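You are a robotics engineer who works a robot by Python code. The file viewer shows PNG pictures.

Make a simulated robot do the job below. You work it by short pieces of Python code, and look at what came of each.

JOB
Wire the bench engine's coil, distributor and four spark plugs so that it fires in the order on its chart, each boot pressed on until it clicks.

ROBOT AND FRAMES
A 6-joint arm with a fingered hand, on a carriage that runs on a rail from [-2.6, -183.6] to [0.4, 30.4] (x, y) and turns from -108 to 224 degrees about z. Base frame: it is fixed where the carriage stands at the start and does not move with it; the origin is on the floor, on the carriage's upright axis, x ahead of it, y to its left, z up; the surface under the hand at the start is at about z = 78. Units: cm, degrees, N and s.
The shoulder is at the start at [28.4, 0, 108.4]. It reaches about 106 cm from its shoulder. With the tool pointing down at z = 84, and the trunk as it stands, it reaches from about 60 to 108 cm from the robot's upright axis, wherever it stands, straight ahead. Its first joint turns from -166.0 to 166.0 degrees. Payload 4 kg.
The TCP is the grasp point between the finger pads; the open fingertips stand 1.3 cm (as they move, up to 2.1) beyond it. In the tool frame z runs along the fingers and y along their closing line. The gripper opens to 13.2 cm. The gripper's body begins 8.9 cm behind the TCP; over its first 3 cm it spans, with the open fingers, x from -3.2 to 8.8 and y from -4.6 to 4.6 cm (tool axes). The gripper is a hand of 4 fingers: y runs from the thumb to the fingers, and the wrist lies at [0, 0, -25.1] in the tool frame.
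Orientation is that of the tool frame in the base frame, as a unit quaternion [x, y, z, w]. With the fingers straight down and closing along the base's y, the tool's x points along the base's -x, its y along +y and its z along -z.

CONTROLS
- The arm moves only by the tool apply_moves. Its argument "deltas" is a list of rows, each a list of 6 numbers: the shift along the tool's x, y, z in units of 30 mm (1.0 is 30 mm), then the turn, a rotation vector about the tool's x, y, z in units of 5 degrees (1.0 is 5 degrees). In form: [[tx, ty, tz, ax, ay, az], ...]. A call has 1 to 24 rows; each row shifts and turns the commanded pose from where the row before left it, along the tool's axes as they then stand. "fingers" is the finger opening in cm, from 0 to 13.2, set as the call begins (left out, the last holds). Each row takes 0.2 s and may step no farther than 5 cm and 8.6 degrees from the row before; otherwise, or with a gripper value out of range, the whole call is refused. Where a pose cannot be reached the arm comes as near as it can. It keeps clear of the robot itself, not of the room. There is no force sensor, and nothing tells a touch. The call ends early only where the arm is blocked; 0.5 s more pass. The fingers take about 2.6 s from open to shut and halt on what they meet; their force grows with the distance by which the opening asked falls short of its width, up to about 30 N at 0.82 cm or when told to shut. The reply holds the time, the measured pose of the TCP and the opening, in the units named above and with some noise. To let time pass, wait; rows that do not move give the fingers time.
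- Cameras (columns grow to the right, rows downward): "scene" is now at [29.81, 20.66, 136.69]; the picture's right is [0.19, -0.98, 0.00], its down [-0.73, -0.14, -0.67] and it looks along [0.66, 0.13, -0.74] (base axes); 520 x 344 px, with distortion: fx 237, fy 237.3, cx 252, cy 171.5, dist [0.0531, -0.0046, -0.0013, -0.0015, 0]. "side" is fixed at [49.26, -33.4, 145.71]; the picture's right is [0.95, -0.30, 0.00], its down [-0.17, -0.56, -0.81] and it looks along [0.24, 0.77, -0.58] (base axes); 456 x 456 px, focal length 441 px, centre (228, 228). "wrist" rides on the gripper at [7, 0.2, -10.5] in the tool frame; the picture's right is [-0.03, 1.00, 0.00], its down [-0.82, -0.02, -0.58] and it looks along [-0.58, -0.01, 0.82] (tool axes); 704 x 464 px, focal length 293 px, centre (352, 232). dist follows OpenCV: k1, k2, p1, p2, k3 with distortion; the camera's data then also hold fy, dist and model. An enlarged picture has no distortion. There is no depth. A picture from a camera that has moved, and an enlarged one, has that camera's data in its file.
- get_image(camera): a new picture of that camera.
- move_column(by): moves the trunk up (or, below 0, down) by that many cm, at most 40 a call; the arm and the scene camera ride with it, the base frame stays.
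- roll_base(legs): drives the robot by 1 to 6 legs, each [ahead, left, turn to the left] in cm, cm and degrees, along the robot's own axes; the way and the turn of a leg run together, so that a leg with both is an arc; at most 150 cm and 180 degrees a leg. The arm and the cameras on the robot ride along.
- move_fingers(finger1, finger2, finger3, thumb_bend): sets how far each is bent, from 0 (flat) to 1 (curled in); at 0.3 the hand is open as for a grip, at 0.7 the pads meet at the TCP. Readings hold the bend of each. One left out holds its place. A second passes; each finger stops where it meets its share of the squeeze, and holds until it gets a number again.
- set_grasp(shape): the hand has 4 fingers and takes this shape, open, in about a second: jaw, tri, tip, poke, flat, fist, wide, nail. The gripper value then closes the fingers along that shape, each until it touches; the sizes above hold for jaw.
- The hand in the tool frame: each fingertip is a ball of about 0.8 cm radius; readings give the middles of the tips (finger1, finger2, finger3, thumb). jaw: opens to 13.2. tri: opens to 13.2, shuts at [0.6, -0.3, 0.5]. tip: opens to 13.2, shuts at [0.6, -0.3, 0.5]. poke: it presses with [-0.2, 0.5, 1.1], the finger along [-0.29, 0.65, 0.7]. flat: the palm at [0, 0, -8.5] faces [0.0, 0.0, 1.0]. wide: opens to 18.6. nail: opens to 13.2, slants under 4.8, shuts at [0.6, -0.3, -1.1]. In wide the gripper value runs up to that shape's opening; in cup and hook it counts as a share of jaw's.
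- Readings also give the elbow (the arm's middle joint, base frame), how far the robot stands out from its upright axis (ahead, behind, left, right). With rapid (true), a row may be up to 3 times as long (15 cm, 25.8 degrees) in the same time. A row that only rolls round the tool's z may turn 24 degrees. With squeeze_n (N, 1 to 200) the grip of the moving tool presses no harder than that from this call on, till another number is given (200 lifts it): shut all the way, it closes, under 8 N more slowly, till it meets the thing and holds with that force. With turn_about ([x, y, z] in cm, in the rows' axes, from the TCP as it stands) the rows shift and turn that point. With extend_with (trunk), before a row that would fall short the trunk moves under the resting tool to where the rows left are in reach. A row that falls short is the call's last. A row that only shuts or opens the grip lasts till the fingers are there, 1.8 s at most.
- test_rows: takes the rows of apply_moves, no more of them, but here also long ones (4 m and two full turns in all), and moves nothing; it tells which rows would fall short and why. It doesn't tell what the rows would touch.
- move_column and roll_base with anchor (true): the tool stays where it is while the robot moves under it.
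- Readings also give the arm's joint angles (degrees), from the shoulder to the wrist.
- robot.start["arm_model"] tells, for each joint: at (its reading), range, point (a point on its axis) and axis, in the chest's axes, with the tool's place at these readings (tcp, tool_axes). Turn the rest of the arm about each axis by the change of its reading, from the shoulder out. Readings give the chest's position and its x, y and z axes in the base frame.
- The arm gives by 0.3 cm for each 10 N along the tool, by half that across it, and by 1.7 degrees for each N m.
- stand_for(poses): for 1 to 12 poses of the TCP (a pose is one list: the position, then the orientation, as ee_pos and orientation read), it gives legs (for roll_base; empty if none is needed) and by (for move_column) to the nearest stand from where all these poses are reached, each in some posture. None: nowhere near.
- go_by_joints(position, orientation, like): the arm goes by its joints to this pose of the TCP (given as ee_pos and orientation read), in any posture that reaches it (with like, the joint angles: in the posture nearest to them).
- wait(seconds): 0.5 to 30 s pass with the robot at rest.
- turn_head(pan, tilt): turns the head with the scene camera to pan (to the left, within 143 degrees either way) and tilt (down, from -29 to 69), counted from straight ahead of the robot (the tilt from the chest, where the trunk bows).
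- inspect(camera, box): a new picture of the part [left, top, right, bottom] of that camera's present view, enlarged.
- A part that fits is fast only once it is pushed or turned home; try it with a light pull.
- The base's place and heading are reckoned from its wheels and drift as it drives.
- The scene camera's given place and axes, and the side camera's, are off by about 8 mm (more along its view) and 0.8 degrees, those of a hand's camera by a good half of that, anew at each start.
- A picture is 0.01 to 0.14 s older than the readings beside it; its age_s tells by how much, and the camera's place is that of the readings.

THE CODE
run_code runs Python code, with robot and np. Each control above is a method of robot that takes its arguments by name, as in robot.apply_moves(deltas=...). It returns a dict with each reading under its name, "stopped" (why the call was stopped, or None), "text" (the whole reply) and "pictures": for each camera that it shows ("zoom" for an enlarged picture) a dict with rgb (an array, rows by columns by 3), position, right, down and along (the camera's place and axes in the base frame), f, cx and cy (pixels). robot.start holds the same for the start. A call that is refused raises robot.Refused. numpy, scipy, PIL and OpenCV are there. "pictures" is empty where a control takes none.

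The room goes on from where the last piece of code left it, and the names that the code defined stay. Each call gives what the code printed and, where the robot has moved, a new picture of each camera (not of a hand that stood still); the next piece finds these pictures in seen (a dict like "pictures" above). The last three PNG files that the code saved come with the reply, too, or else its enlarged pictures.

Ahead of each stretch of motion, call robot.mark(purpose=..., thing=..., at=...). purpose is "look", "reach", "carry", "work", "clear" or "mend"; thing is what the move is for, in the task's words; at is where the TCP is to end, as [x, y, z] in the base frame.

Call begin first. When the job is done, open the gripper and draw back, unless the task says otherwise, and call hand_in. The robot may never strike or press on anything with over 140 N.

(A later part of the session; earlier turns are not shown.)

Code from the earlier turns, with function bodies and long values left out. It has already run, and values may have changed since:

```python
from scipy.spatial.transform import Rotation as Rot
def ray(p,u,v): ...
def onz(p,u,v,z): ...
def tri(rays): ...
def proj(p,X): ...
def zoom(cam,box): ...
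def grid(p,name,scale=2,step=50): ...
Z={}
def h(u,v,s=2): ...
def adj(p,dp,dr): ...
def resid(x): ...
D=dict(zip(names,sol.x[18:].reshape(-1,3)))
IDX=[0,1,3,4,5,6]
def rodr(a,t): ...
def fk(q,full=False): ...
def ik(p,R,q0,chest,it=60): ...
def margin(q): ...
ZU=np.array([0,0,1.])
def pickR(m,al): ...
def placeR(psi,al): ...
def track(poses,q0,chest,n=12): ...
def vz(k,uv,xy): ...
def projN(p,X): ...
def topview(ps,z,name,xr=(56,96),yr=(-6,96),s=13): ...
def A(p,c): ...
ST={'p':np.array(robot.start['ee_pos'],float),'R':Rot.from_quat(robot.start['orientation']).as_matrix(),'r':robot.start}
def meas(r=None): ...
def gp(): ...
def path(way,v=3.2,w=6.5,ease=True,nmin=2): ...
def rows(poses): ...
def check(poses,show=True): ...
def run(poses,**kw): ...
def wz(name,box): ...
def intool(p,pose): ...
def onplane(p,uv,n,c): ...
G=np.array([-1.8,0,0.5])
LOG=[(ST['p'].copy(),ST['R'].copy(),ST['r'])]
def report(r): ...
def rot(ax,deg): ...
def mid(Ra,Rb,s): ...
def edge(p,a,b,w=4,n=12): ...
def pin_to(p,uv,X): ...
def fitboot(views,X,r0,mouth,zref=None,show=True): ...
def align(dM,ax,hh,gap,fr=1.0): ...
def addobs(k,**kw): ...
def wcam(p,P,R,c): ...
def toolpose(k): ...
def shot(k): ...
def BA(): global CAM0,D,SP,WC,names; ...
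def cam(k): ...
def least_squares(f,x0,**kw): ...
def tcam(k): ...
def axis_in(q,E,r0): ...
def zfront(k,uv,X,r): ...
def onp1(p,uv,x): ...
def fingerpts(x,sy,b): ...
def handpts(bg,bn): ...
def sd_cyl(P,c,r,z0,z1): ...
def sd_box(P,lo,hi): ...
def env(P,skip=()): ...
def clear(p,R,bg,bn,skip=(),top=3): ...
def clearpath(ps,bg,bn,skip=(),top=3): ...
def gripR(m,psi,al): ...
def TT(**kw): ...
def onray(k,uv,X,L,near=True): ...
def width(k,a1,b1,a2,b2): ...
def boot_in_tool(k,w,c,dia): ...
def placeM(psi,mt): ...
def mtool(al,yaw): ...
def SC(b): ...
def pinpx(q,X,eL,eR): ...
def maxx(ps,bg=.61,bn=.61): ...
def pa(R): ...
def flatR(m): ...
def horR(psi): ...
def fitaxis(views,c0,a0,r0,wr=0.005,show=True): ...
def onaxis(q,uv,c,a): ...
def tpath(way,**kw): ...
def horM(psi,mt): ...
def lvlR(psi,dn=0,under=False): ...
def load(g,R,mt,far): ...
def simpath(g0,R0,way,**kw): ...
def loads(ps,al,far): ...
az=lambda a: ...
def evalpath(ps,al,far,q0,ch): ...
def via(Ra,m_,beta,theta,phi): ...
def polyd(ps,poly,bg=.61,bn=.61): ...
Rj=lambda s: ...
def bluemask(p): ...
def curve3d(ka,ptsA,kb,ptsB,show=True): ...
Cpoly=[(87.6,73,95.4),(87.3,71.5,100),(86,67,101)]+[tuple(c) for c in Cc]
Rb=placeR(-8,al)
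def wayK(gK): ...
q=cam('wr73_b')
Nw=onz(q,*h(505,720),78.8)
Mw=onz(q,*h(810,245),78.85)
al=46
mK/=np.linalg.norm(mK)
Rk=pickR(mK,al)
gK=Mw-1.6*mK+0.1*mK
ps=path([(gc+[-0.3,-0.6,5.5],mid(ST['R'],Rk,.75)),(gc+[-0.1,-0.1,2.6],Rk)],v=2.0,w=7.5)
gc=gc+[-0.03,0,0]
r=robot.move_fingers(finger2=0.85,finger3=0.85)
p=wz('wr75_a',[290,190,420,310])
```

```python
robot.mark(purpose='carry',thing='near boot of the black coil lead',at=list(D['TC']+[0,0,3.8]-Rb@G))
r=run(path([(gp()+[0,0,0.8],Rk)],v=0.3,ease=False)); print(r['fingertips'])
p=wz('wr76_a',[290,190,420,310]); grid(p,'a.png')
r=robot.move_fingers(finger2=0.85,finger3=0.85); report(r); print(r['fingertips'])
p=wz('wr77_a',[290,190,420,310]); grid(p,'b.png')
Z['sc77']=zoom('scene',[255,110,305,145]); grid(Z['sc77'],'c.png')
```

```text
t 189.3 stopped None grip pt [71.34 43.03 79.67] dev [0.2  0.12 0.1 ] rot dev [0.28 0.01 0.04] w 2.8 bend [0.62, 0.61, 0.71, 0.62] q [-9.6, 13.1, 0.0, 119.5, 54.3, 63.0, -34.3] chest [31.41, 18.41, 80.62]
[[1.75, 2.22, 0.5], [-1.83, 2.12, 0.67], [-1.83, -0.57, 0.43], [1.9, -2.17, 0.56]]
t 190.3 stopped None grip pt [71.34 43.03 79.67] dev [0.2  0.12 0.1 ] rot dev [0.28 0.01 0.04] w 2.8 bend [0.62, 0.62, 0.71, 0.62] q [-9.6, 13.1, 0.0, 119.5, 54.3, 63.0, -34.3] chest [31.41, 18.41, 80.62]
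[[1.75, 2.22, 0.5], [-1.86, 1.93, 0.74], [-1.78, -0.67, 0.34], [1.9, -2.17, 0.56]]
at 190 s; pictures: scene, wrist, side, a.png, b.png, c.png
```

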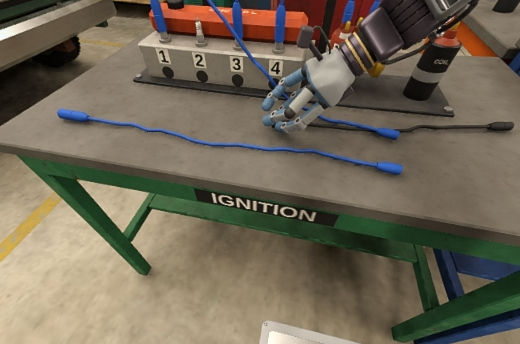

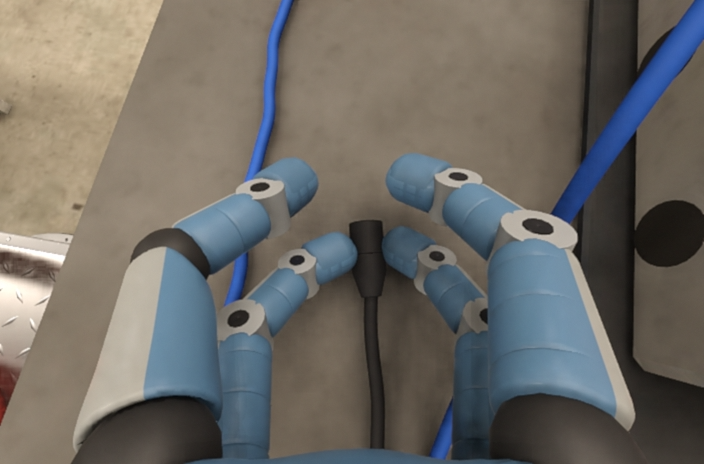

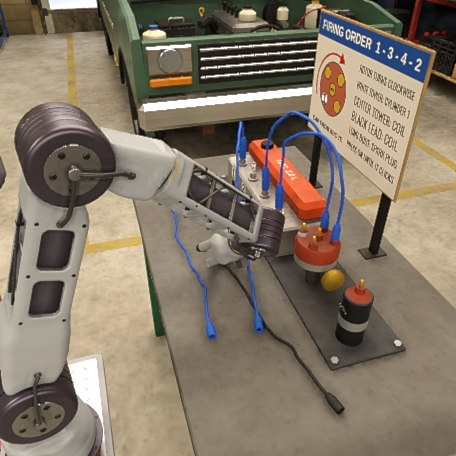

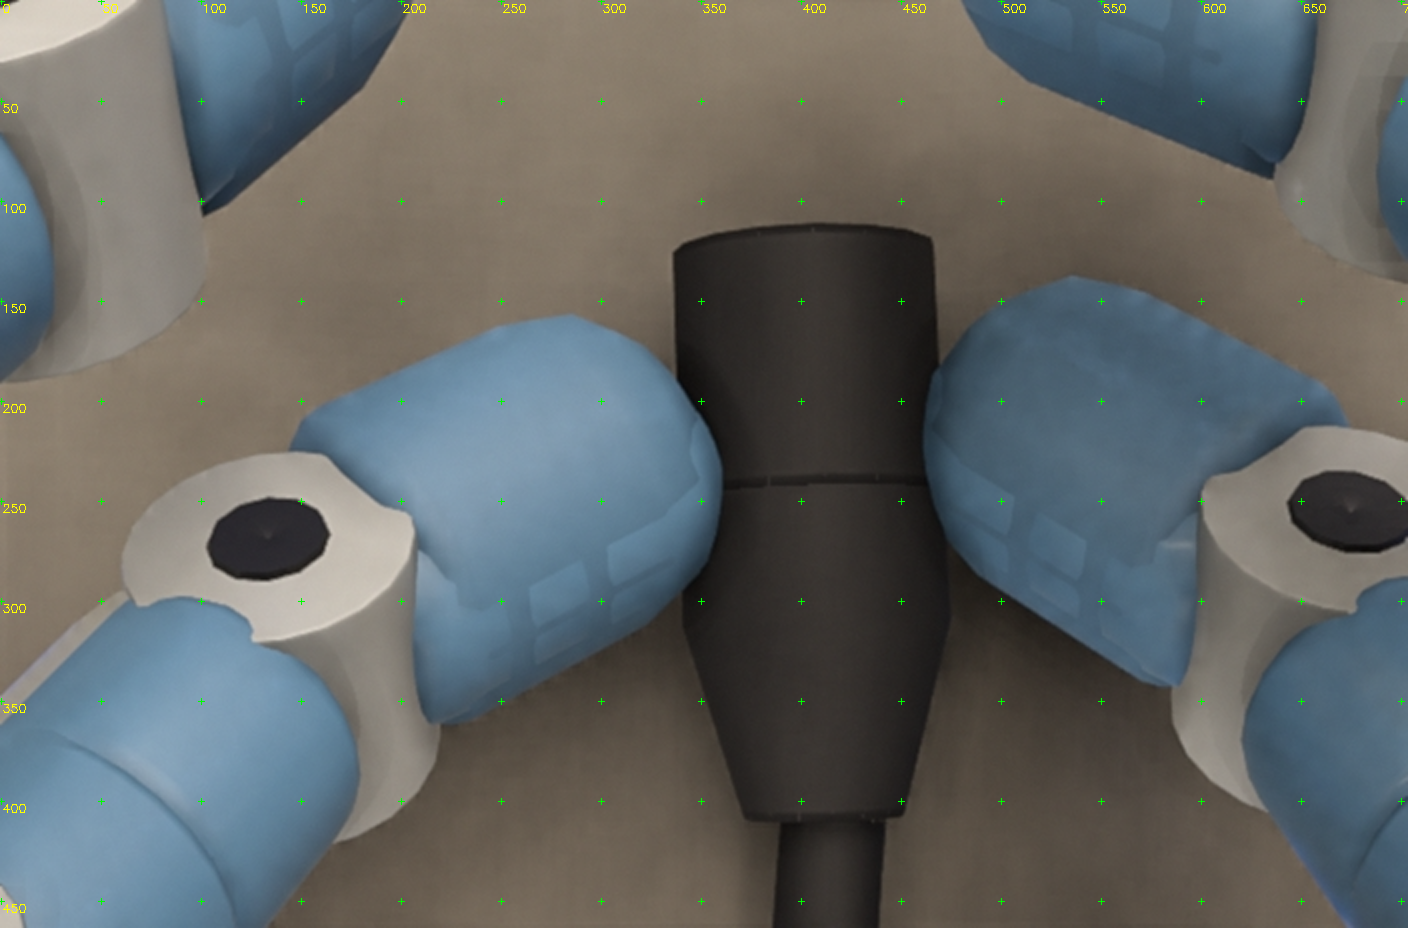

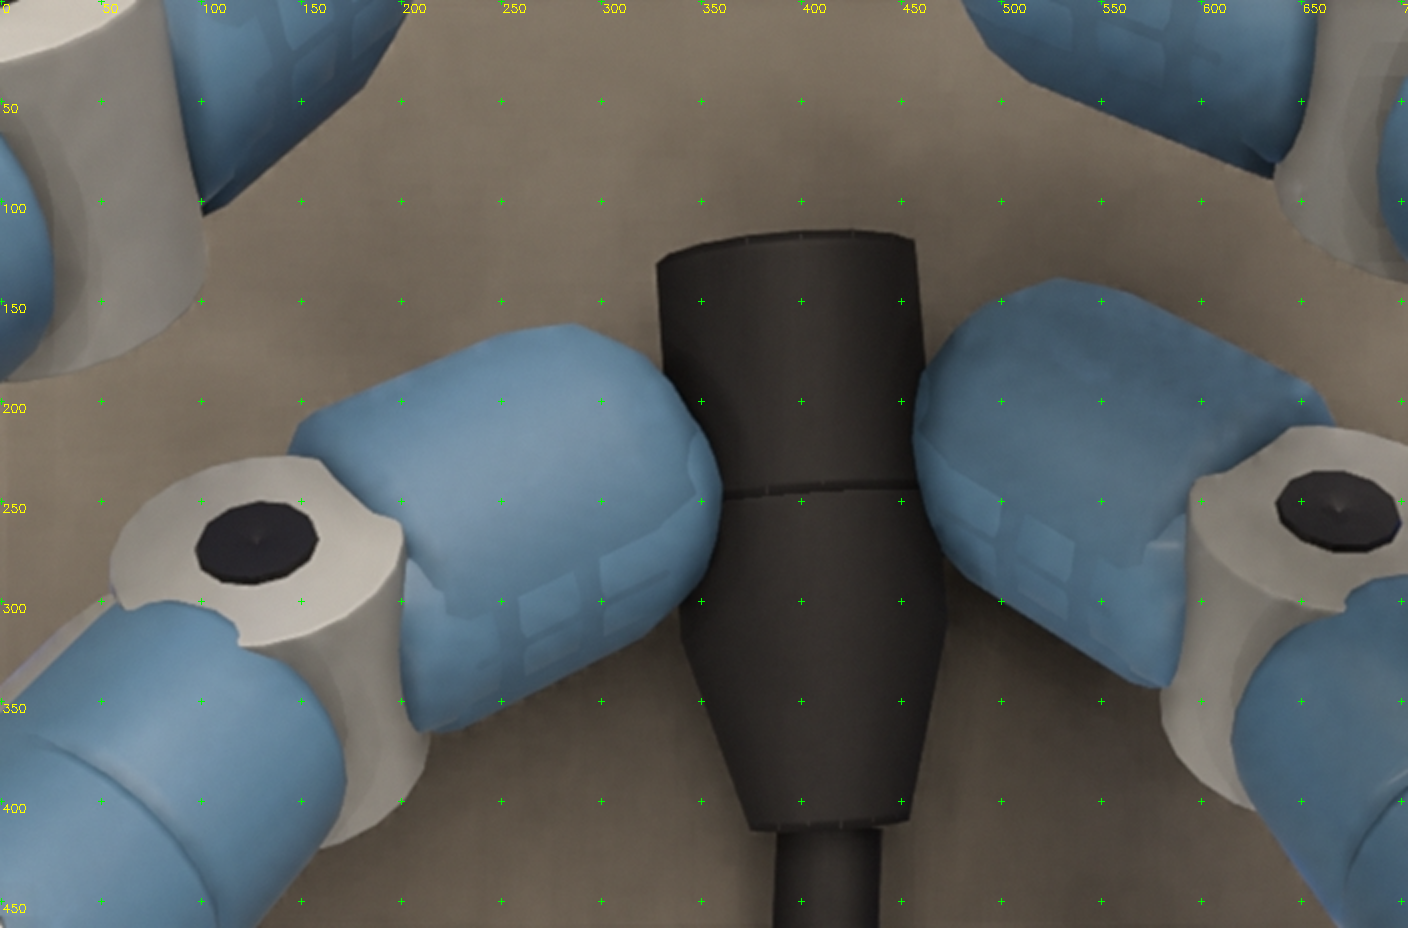

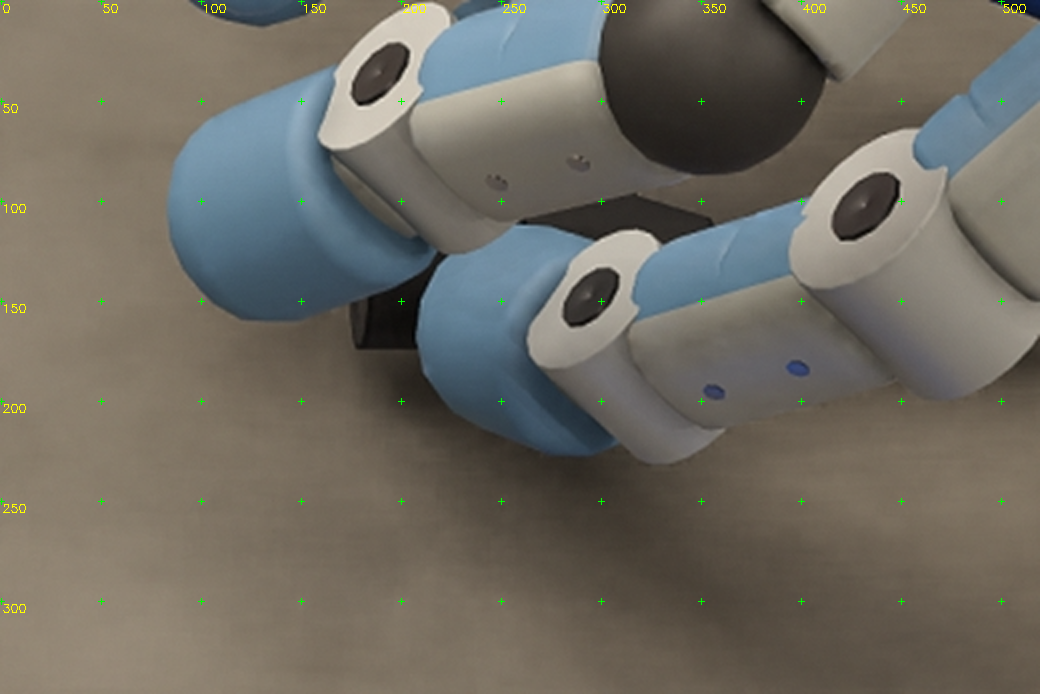

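```python
g0=gp(); Rn=rot(ZU,-6)@Rk
robot.mark(purpose='mend',thing='near boot of the black coil lead',at=list(g0+[-1.5,0,-0.6]-Rn@G))
r=run(path([(g0+[-1.3,0,-0.1],Rn),(g0+[-1.5,0,-0.62],Rn)],v=0.5,ease=False)); print(r['fingertips'])
r=robot.move_fingers(finger2=0.58,finger3=0.6); report(r); print(r['fingertips'])
p=wz('wr78_a',[260,160,450,340]); grid(p,'a.png')
```

```text
t 191.4 stopped None grip pt [69.84 43.15 79.18] dev [0.21 0.24 0.23] rot dev [ 0.2  -0.07 -0.25] w 2.8 bend [0.62, 0.62, 0.71, 0.62] q [-10.2, 9.7, 0.0, 125.1, 58.4, 57.5, -33.2] chest [31.41, 18.4, 80.63]
[[1.75, 2.22, 0.5], [-1.78, 2.15, 0.72], [-1.78, -0.67, 0.34], [1.9, -2.17, 0.56]]
t 192.5 stopped None grip pt [69.95 43.04 79.14] dev [0.31 0.13 0.18] rot dev [ 0.18 -0.4  -0.31] w 2.8 bend [0.62, 0.54, 0.61, 0.62] q [-10.2, 9.6, 0.0, 125.1, 58.3, 57.4, -33.3] chest [31.4, 18.4, 80.63]
[[1.75, 2.22, 0.5], [-1.74, 3.34, 0.84], [-1.81, -2.37, 0.5], [1.9, -2.17, 0.56]]
at 193 s; pictures: scene, wrist, side, a.png
```

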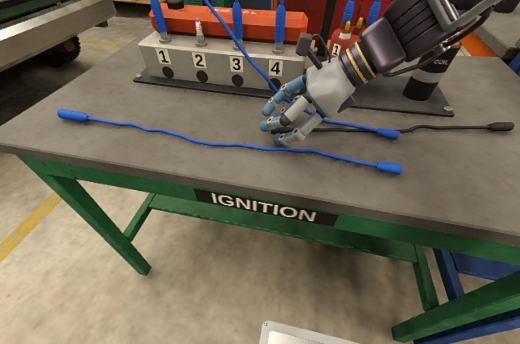

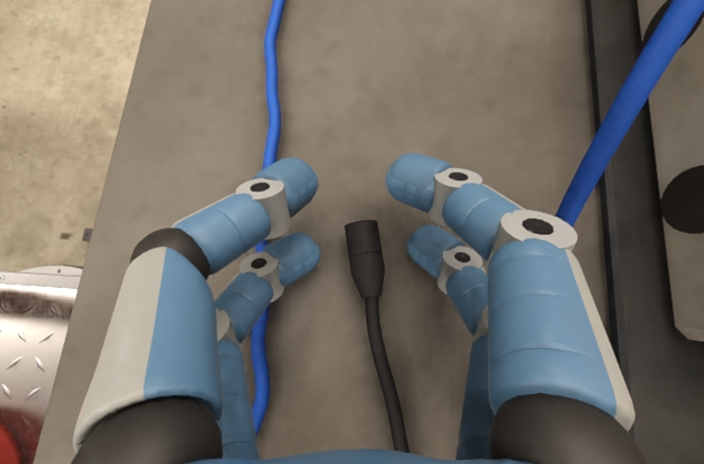

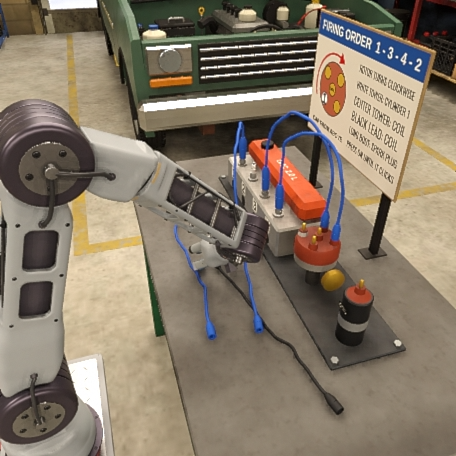

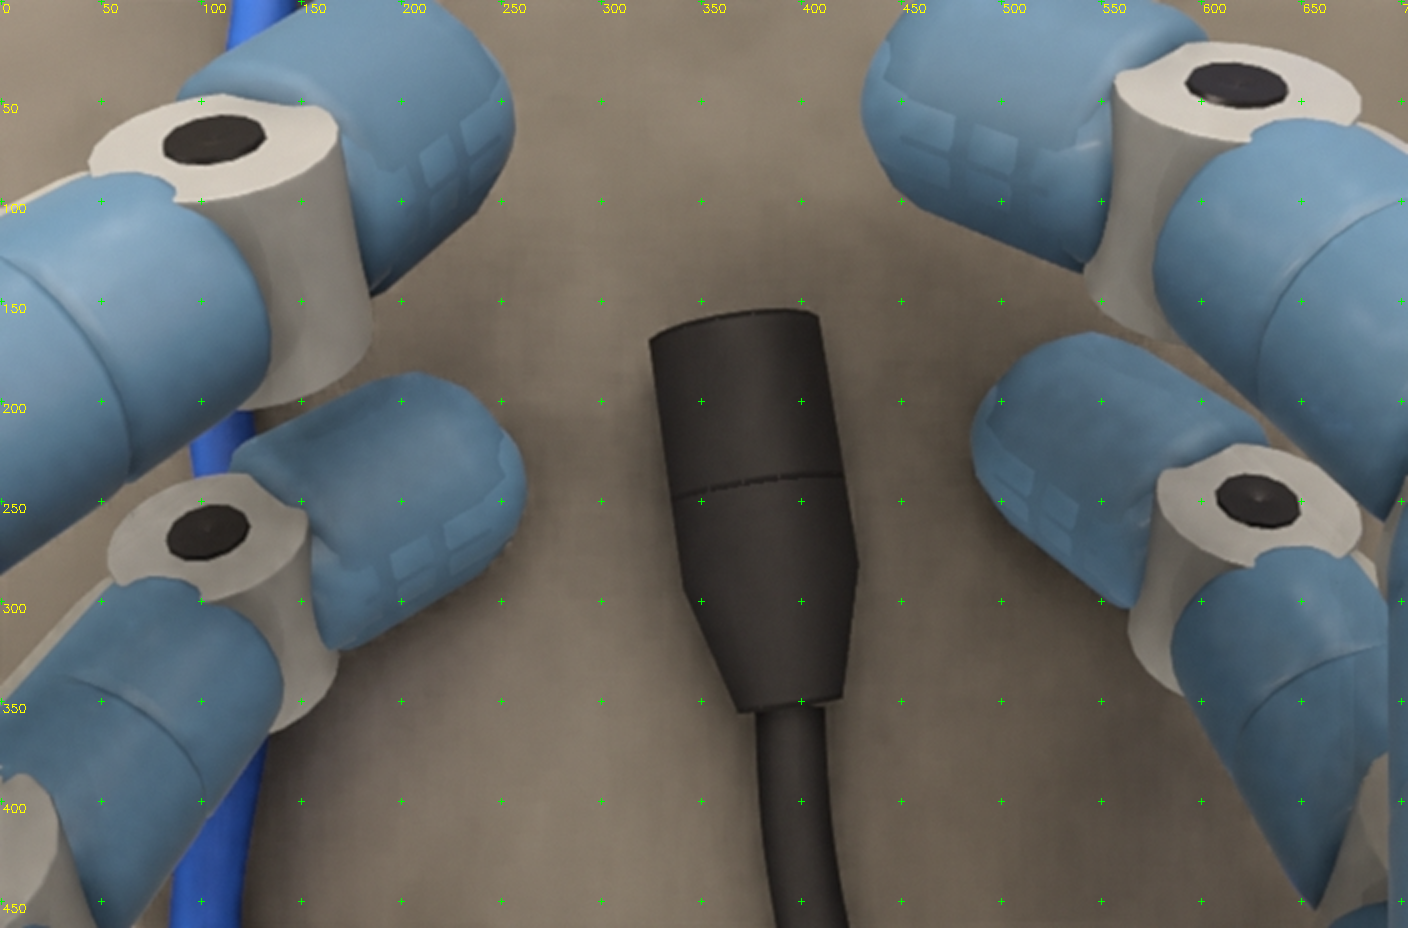

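```python
q=cam('wr78_a'); Nw=onz(q,*h(790,703),78.78); Mw=onz(q,*h(735,328),78.82); print(Nw.round(2),Mw.round(2),np.linalg.norm(Mw-Nw))
mK=Mw-Nw; mK[2]=0; mK/=np.linalg.norm(mK); print(np.degrees(np.arctan2(mK[1],mK[0])))
Z['sc78']=zoom('scene',[200,60,420,190]); grid(Z['sc78'],'a.png')
Apoly=[onz(cam('wr78_a'),*h(*uv),78.3) for uv in ((262,10),(215,440),(205,900))]; print(np.round(Apoly,1))
Apoly=[Apoly[0]+[0,10,0]]+Apoly+[np.array([66.1,35.5,78.3]),np.array([64.3,27,78.5])]
for al in (58,63,68):
    for yaw in (0,-5):
        Ra=rot(ZU,yaw+1e-9)@pickR(mK,al); g=Mw-2.9*mK; g[2]=78.9
        print(al,yaw,polyd([(g-Ra@G,Ra)],Cpoly,.62,.62),polyd([(g-Ra@G,Ra)],Apoly,.62,.62),clear(g-Ra@G,Ra,.62,.62),ik(g-Ra@G,Ra,np.array(ST['r']['joint angles'])[IDX],np.array(ST['r']['chest position']))[0].round())
```

```text
[70.95 41.05 78.78] [70.21 44.56 78.82] 3.582062165350418
101.86439849222128
[[65.1 47.7 78.3]
 [65.2 43.2 78.3]
 [65.6 38.9 78.3]]
58 0 [(0.3, 'grip')] [(1.2, 'grip')] [(0.02, 'grip', 'table'), (3.07, 'free', 'table'), (4.66, 'palm', 'table')] [ -4.  17. 122.  63.  71. -47.]
58 -5 [(0.6, 'grip')] [(1.0, 'grip')] [(0.02, 'grip', 'table'), (3.07, 'free', 'table'), (4.66, 'palm', 'table')] [ -4.  15. 125.  66.  68. -47.]
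63 0 [(0.0, 'grip')] [(1.1, 'grip')] [(0.02, 'grip', 'table'), (3.23, 'free', 'table'), (3.6, 'palm', 'table')] [ -2.  19. 123.  66.  74. -51.]
63 -5 [(0.3, 'grip')] [(1.0, 'grip')] [(0.02, 'grip', 'table'), (3.23, 'free', 'table'), (3.6, 'palm', 'table')] [ -2.  17. 126.  70.  71. -51.]
68 0 [(-0.2, 'grip')] [(1.0, 'grip')] [(0.02, 'grip', 'table'), (2.5, 'palm', 'table'), (3.36, 'free', 'table')] [ -1.  21. 123.  68.  78. -55.]
68 -5 [(0.1, 'grip')] [(0.9, 'grip')] [(0.02, 'grip', 'table'), (2.5, 'palm', 'table'), (3.36, 'free', 'table')] [ -1.  20. 127.  72.  75. -55.]
at 193 s; pictures: a.png
```

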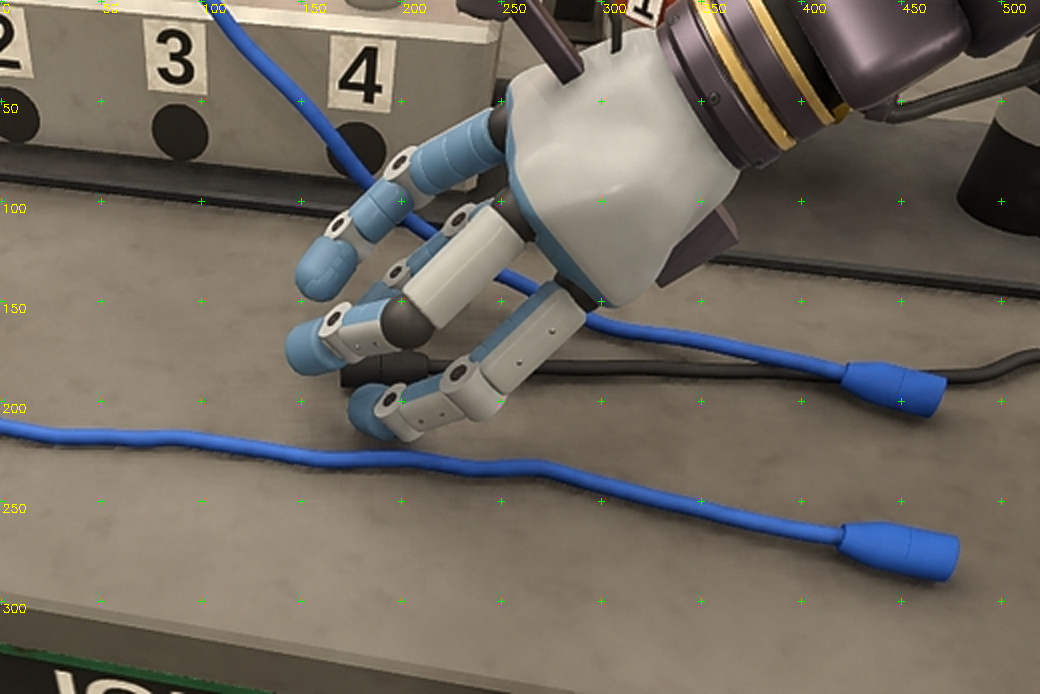

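```python
al=62; Rk=rot(ZU,-4)@pickR(mK,al); gK=Mw-2.8*mK; gK[2]=78.85; gc=gK-np.array([0.2,0.18,0.14])
ps=path([((gp()+gc)/2+[0,0,0.35],mid(ST['R'],Rk,.55)),(gc,Rk)],v=0.6,w=4); check(ps)
robot.mark(purpose='mend',thing='near boot of the black coil lead',at=list(gc-Rk@G))
r=run(ps,fingers=2.5); print(r['fingertips'])
p=wz('wr79_a',[290,190,420,310]); grid(p,'a.png')
```

```text
n 7 end q [ -2.  17. 126.  68.  71. -51.] err 0.0 max dq 3.5 margin 21.0 min|J5| 59.0
t 194.2 stopped None grip pt [70.69 42.03 78.83] dev [0.11 0.37 0.13] rot dev [0.5  0.14 0.15] w 2.7 bend [0.62, 0.63, 0.62, 0.62] q [-2.0, 17.4, 0.0, 125.6, 68.6, 71.4, -50.8] chest [31.39, 18.42, 80.63]
[[1.81, 2.07, 0.54], [-1.8, 1.98, 0.56], [-1.79, -2.1, 0.53], [1.84, -2.1, 0.51]]
at 194 s; pictures: scene, wrist, side, a.png
```

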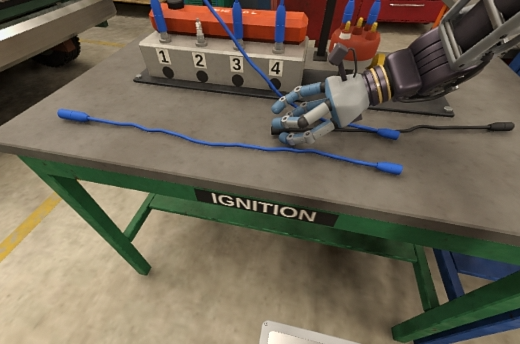

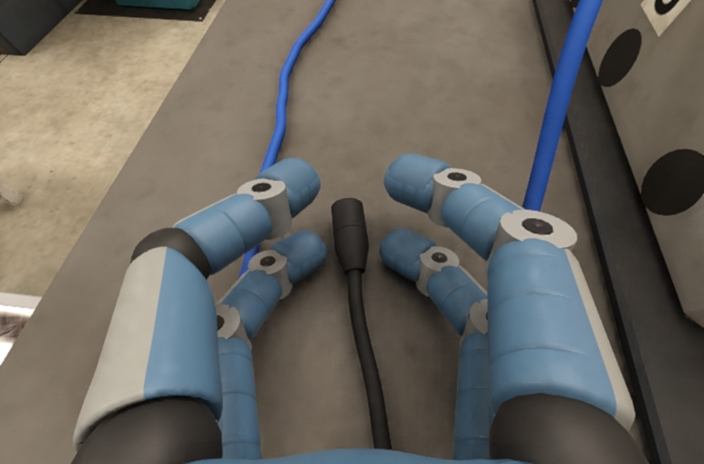

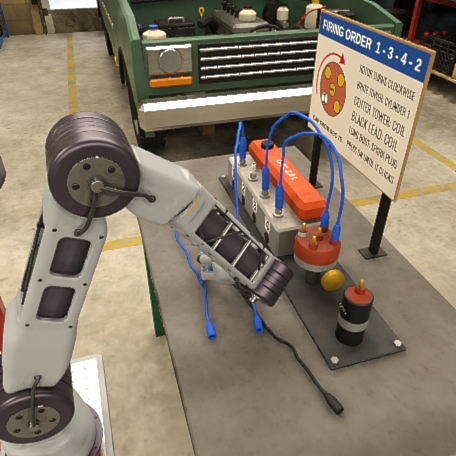

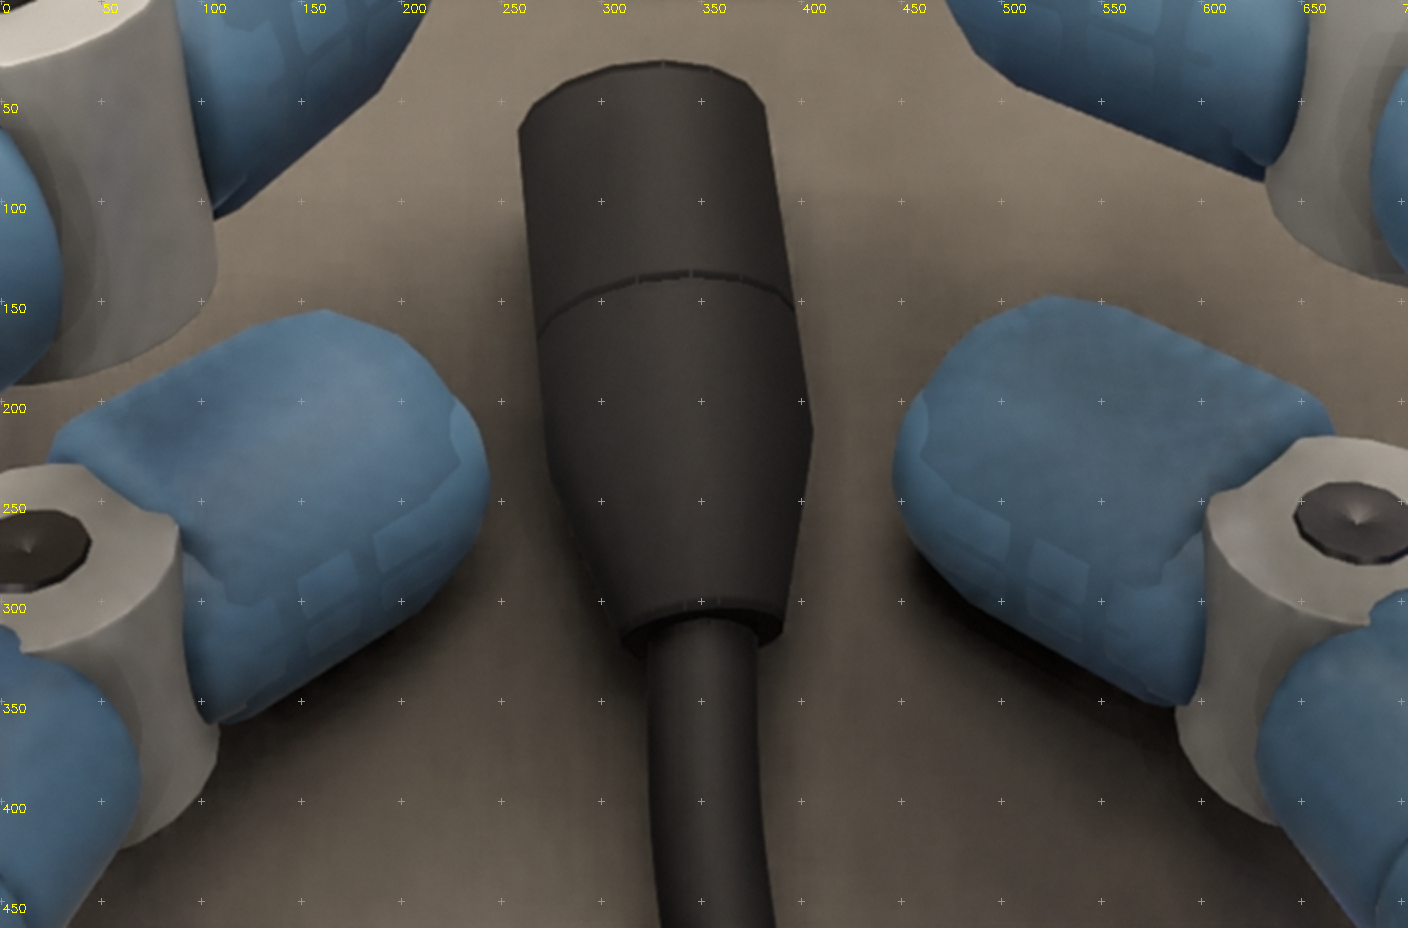

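```python
r=run(path([(gp()-0.45*mK+[-0.03,0,0],Rk)],v=0.3,ease=False))
r=robot.move_fingers(finger2=0.85,finger3=0.85); report(r); print(r['fingertips'])
p=wz('wr80_a',[290,180,420,300]); grid(p,'a.png')
robot.mark(purpose='carry',thing='near boot of the black coil lead',at=list(D['TC']+[0,0,4.8]-placeR(-6,62)@G))
r=run(path([(gp()+[0,0,0.9],Rk)],v=0.3,ease=False)); print(r['fingertips'])
p=wz('wr81_a',[290,180,420,300]); grid(p,'b.png')
Z['sc81']=zoom('scene',[255,110,305,145]); grid(Z['sc81'],'c.png')
```

```text
t 194.9 stopped None grip pt [70.64 41.57 78.96] dev [-0.02  0.36  0.26] rot dev [ 0.34 -0.05  0.13] w 2.63 bend [0.62, 0.62, 0.62, 0.62] q [-1.5, 17.5, 0.0, 125.6, 68.3, 71.7, -51.0] chest [31.4, 18.41, 80.62]
t 196.2 stopped None grip pt [70.76 41.5  78.76] dev [0.1  0.29 0.06] rot dev [ 0.27 -0.13  0.09] w 2.63 bend [0.62, 0.68, 0.68, 0.62] q [-1.4, 17.5, 0.0, 125.5, 68.1, 71.6, -51.1] chest [31.4, 18.41, 80.63]
[[1.81, 2.07, 0.54], [-1.87, 1.17, 0.38], [-1.83, -1.25, 0.27], [1.84, -2.1, 0.51]]
t 197.5 stopped None grip pt [70.79 41.34 79.61] dev [0.14 0.13 0.01] rot dev [0.22 0.05 0.1 ] w 2.63 bend [0.62, 0.68, 0.68, 0.62] q [-1.3, 16.5, 0.0, 125.1, 67.6, 72.1, -49.7] chest [31.41, 18.41, 80.62]
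[[1.81, 2.07, 0.54], [-1.87, 1.17, 0.38], [-1.77, -1.2, 0.4], [1.84, -2.1, 0.51]]
at 198 s; pictures: scene, wrist, side, a.png, b.png, c.png
```

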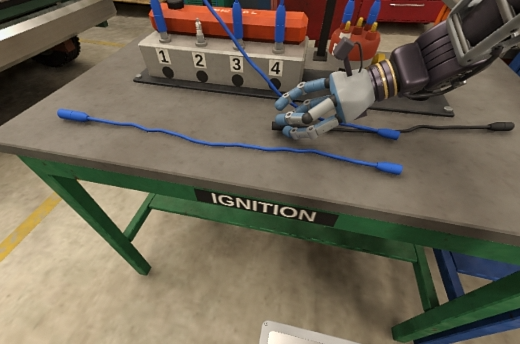

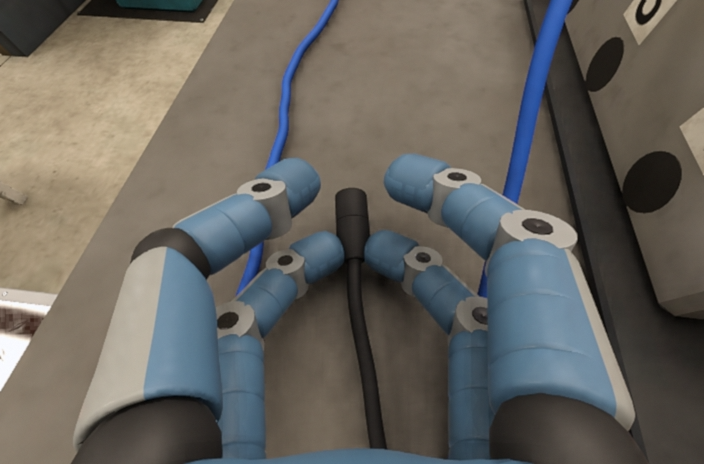

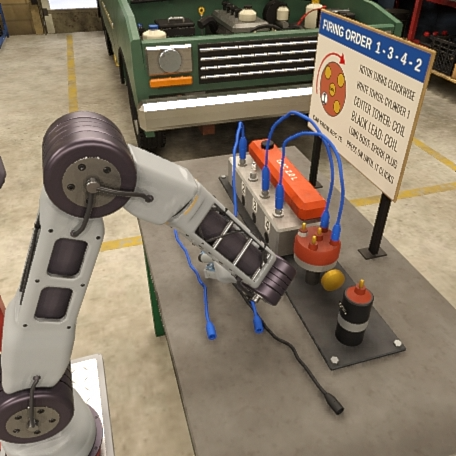

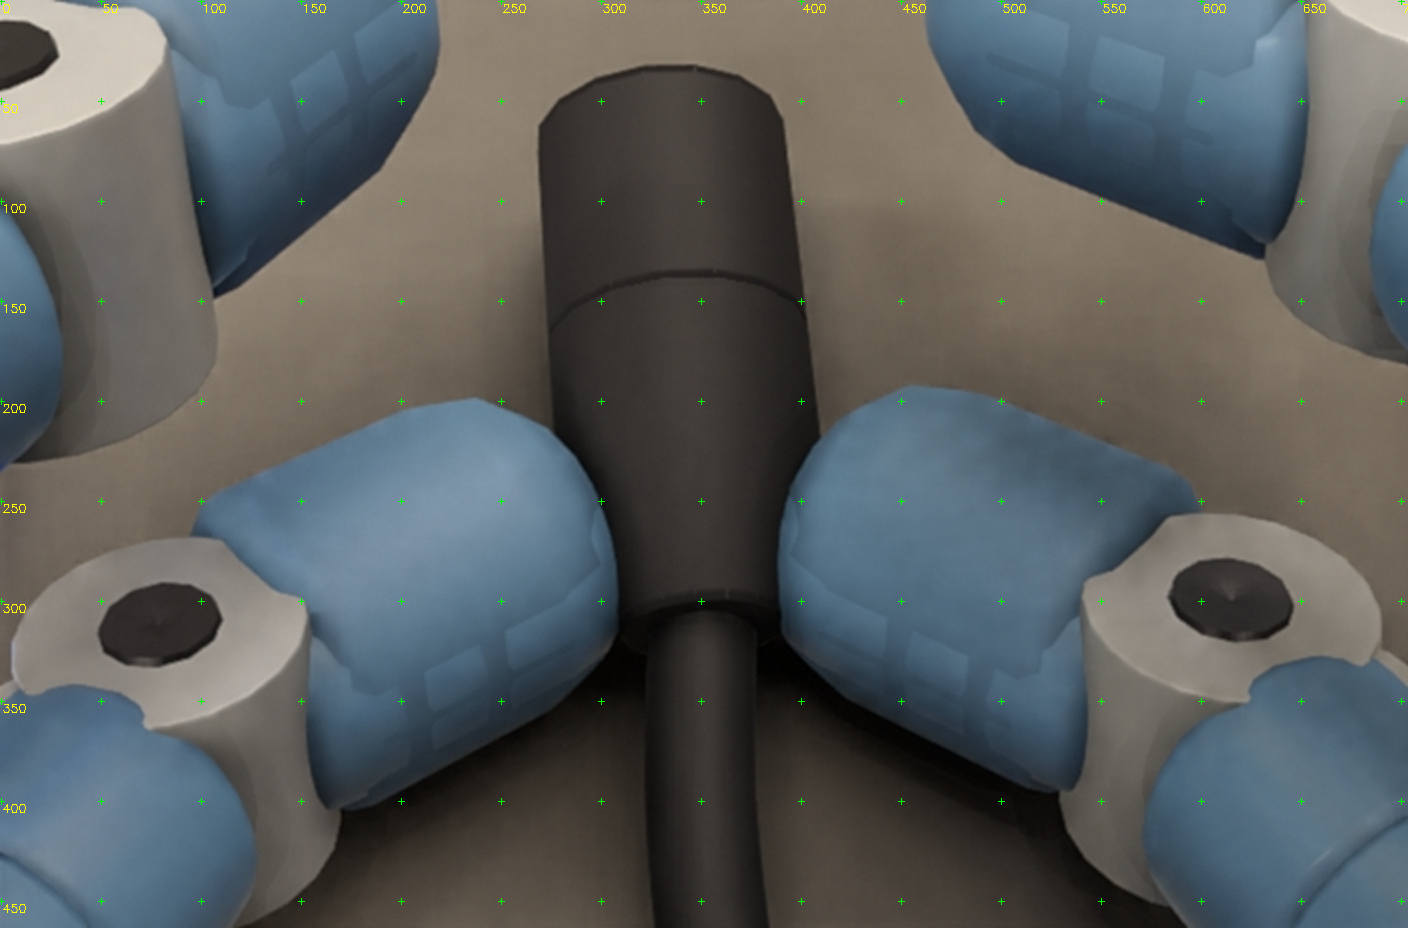

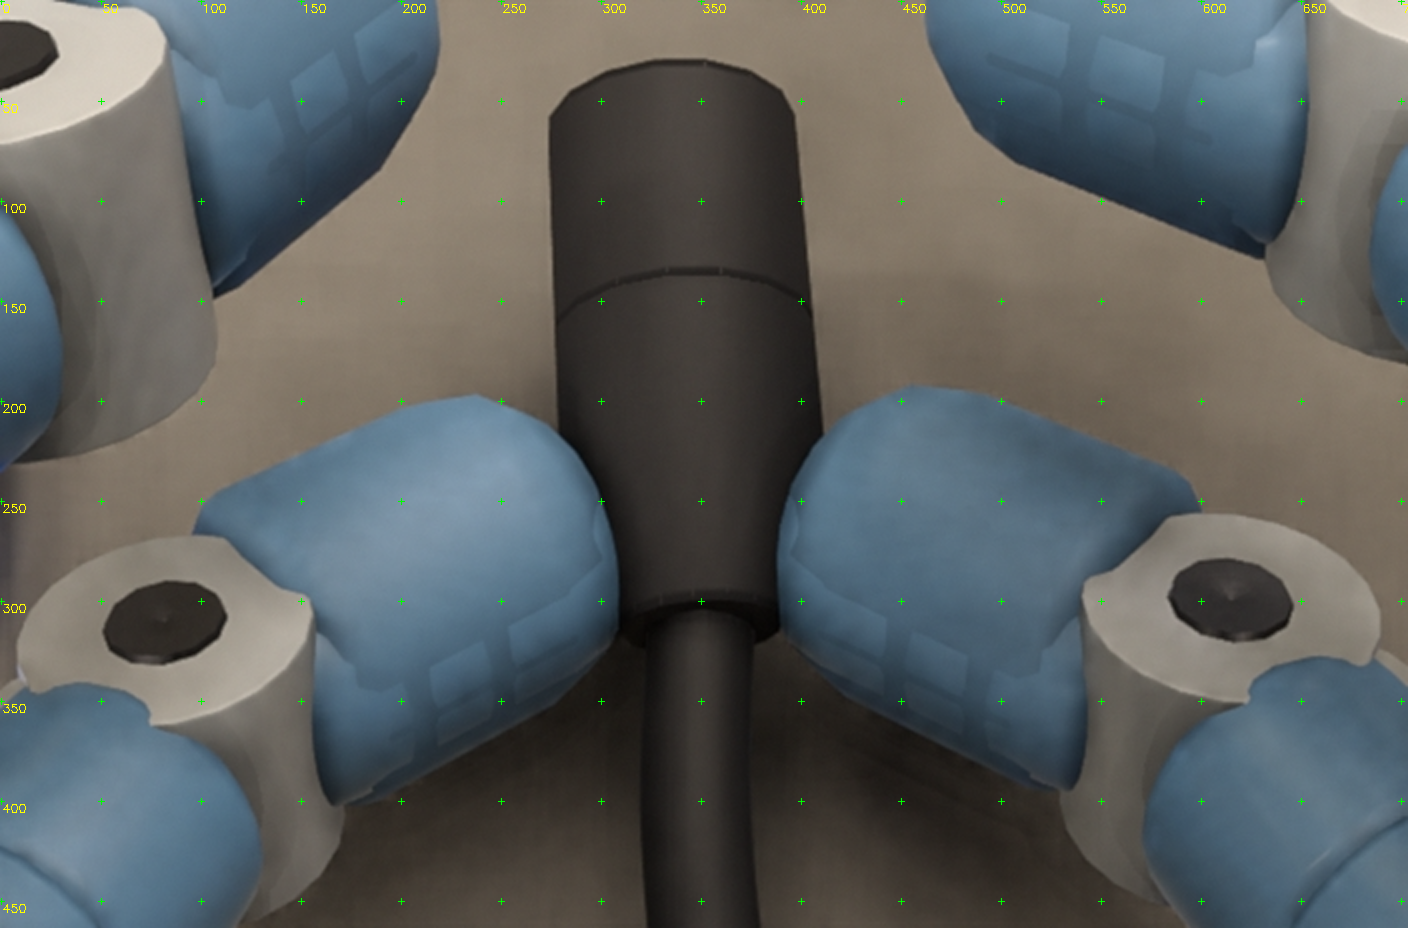

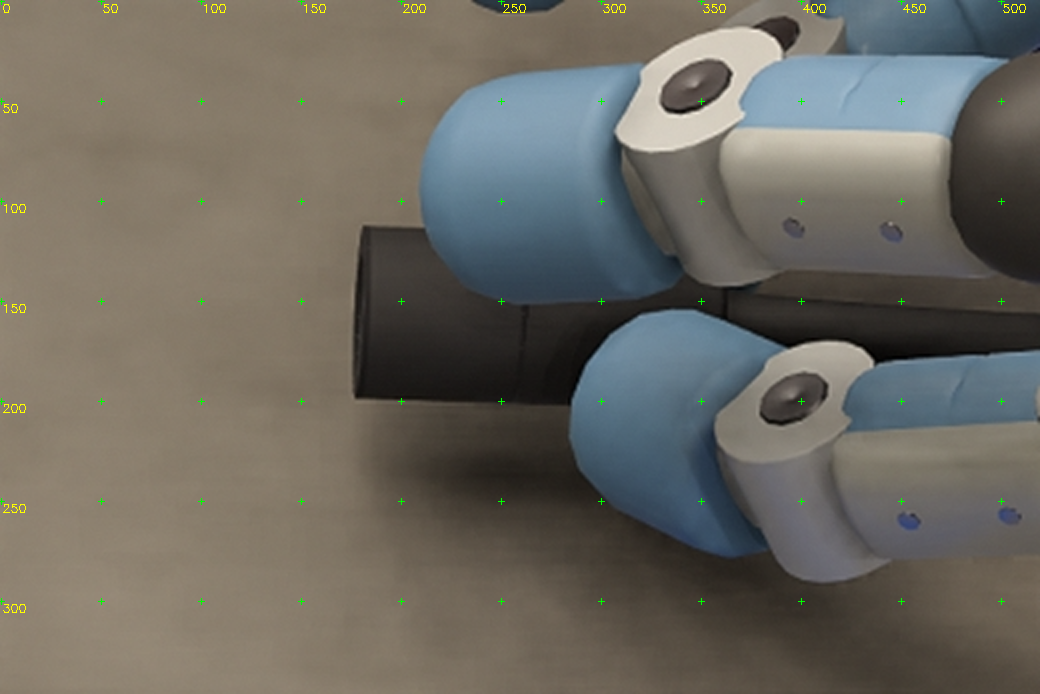

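```python
r=robot.move_fingers(finger2=0.85,finger3=0.85); report(r); print(r['fingertips'])
p=wz('wr82_a',[290,180,420,300]); grid(p,'a.png')
mH=np.array([Rk[0,2],Rk[1,2],0]); mH/=np.linalg.norm(mH)
Rb=placeR(-6,62); sg=np.sign((rot(mH,10)@Rk[:,2])[0]-Rk[0,2]); g0=gp()
Rv=via(Rk,mH,-3,60,sg*78)
gh=D['TC']+[0,0,1.6+2.95]-np.array([0.05,0.2,0.1])
way=[(g0+[-0.3,-0.3,2.0],via(Rk,mH,0,5,sg*20)),(g0+[-0.3,-1.3,7.0],via(Rk,mH,0,30,sg*52)),(np.array([74.0,37.5,94.5]),Rv),(np.array([81,33.5,99.3]),mid(Rv,Rb,.85)),(gh+[-2.5,0.5,1.1],Rb),(gh,Rb)]
psK=path(way,v=2.4,w=5.5); o=check(psK); print(loads(psK,al,[80,8])); print(clearpath(psK,.68,.62,top=5))
```

```text
t 198.5 stopped None grip pt [70.79 41.34 79.61] dev [0.13 0.13 0.01] rot dev [0.26 0.01 0.18] w 2.63 bend [0.62, 0.68, 0.69, 0.62] q [-1.3, 16.5, 0.0, 125.1, 67.6, 72.1, -49.7] chest [31.41, 18.41, 80.62]
[[1.81, 2.07, 0.54], [-1.87, 1.17, 0.38], [-1.79, -1.1, 0.38], [1.84, -2.1, 0.51]]
n 29 end q [-17.   6.  94. -13.  54. -62.] err 0.0 max dq 8.1 margin 14.0 min|J5| 41.0
[  4.   7.  12.  16.  20.  25.  30.  34.  38.  41.  43.  45.  47.  48.  47.  46.  44.  40.  34.  32.  30.  28.  22.  14.   2. -13. -29. -38. -42.]
[((0.93, 0), ('grip', 'table')), ((1.43, 28), ('grip', 'T3c')), ((1.63, 28), ('grip', 'T4c')), ((1.88, 28), ('free', 'T1')), ((1.95, 28), ('free', 'T2'))]
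at 199 s; pictures: scene, wrist, side, a.png
```

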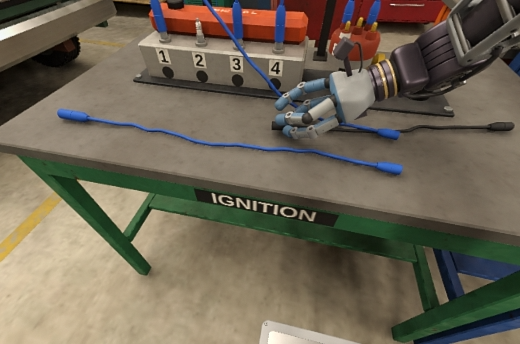

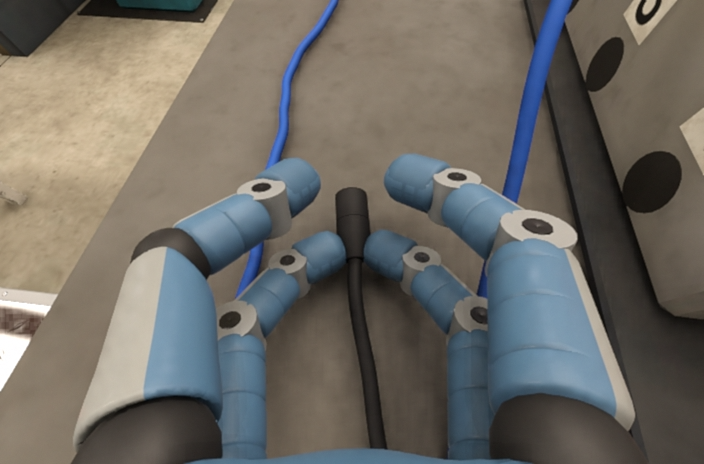

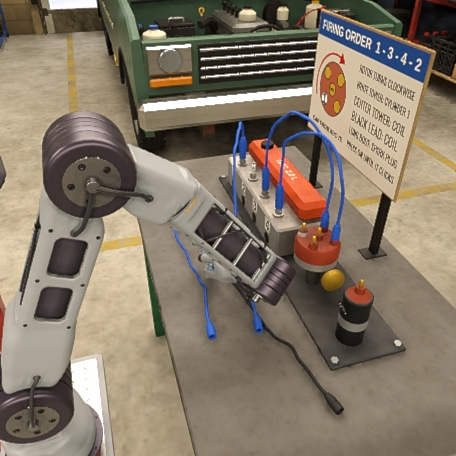

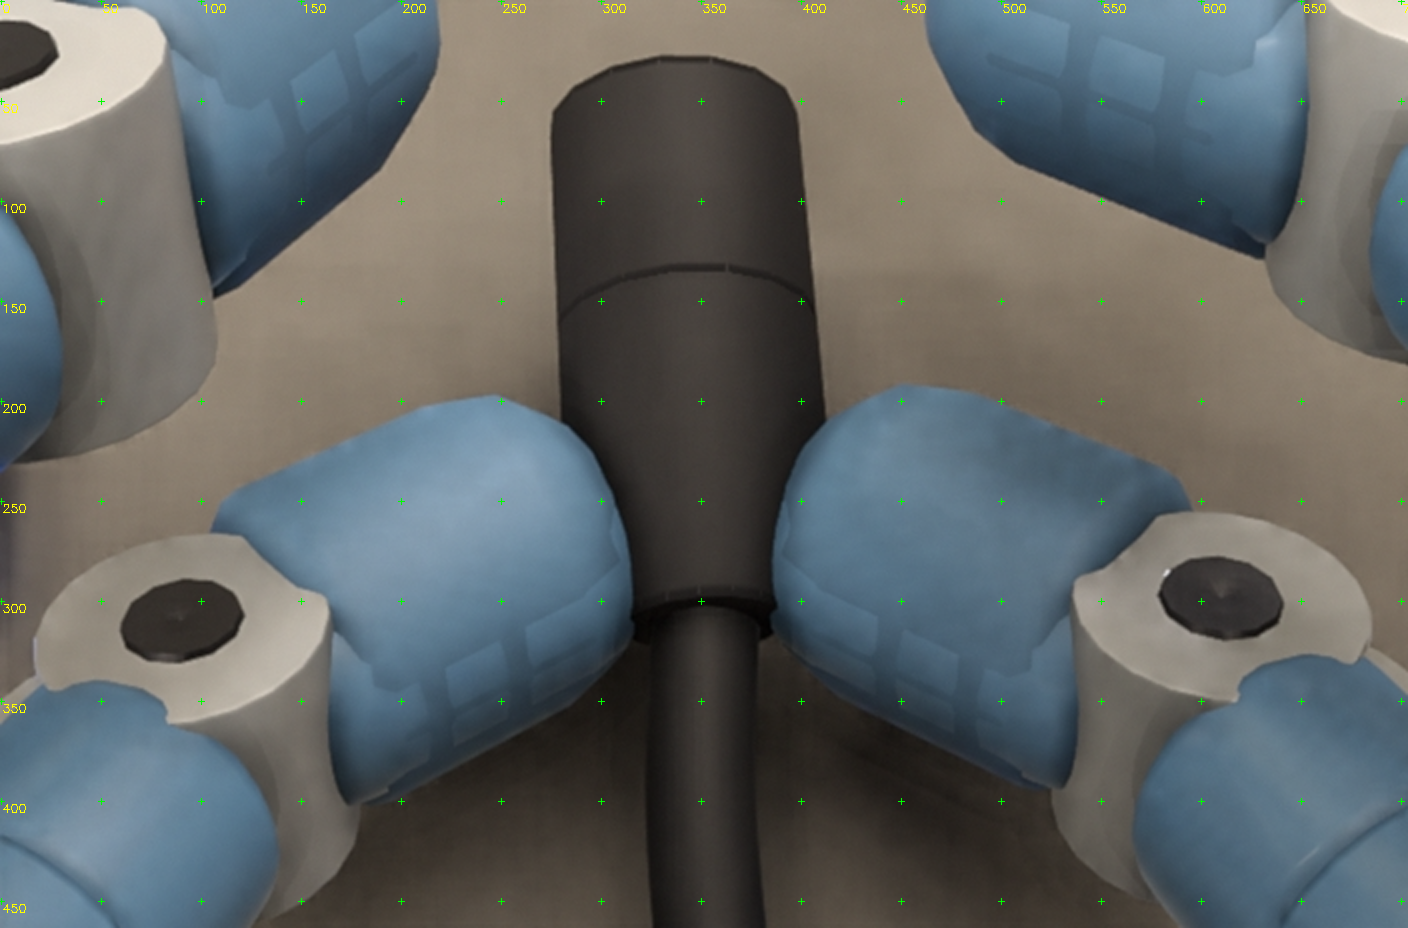

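```python
Rv=via(Rk,mH,-3,58,sg*86)
way=[(g0+[-0.2,-0.3,2.0],via(Rk,mH,0,4,sg*30)),(g0+[0.3,-1.3,7.0],via(Rk,mH,0,25,sg*66)),(np.array([74.5,37.5,94.5]),Rv),(np.array([81,33.5,99.3]),mid(Rv,Rb,.85)),(gh+[-2.5,0.5,1.1],Rb),(gh,Rb)]
psK=path(way,v=2.4,w=5.8); o=check(psK); print(loads(psK,al,[80,8])); print(clearpath(psK[2:],.68,.62,top=3)); print(polyd(psK[:14],Cpoly,.69,.62)); print(polyd(psK[:14],Apoly,.69,.62))
if o[:,8].min()>6:
    r=run(psK[:14]); print(r['fingertips'])
    p=wz('wr83_a',[230,120,480,380]); grid(p,'a.png')
    Z['sc83']=zoom('scene',[240,30,440,170]); grid(Z['sc83'],'b.png')
```

```text
n 30 end q [-17.   6.  94. -13.  54. -62.] err 0.0 max dq 10.6 margin 8.0 min|J5| 40.0
[  4.   6.   9.  12.  15.  17.  21.  24.  27.  29.  31.  31.  31.  31.  31.  30.  29.  26.  22.  16.  16.  16.  16.  14.   9.  -1. -14. -29. -38. -42.]
[((1.18, 0), ('grip', 'table')), ((1.43, 27), ('grip', 'T3c')), ((1.63, 27), ('grip', 'T4c'))]
[(1.5, 'grip'), (2.0, 'grip'), (2.6, 'grip'), (3.2, 'grip'), (3.8, 'grip'), (4.3, 'grip'), (4.9, 'grip'), (5.5, 'grip'), (5.9, 'grip'), (6.3, 'grip'), (6.7, 'grip'), (7.2, 'grip'), (7.4, 'grip'), (7.8, 'grip')]
[(1.8, 'grip'), (1.7, 'grip'), (1.7, 'grip'), (1.7, 'grip'), (1.7, 'grip'), (1.8, 'grip'), (2.1, 'grip'), (2.5, 'grip'), (3.0, 'grip'), (3.5, 'grip'), (4.2, 'grip'), (4.7, 'free'), (5.1, 'free'), (5.7, 'free')]
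t 201.7 stopped None grip pt [71.13 40.   87.11] dev [0.11 0.19 0.14] rot dev [ 0.26 -0.08  0.08] w 2.63 bend [0.62, 0.69, 0.69, 0.62] q [-5.0, -7.1, 0.0, 138.2, 77.7, 48.0, -110.6] chest [31.41, 18.41, 80.62]
[[1.81, 2.07, 0.54], [-1.84, 1.05, 0.31], [-1.79, -1.1, 0.38], [1.84, -2.1, 0.51]]
at 204 s; pictures: scene, wrist, side, a.png, b.png
```

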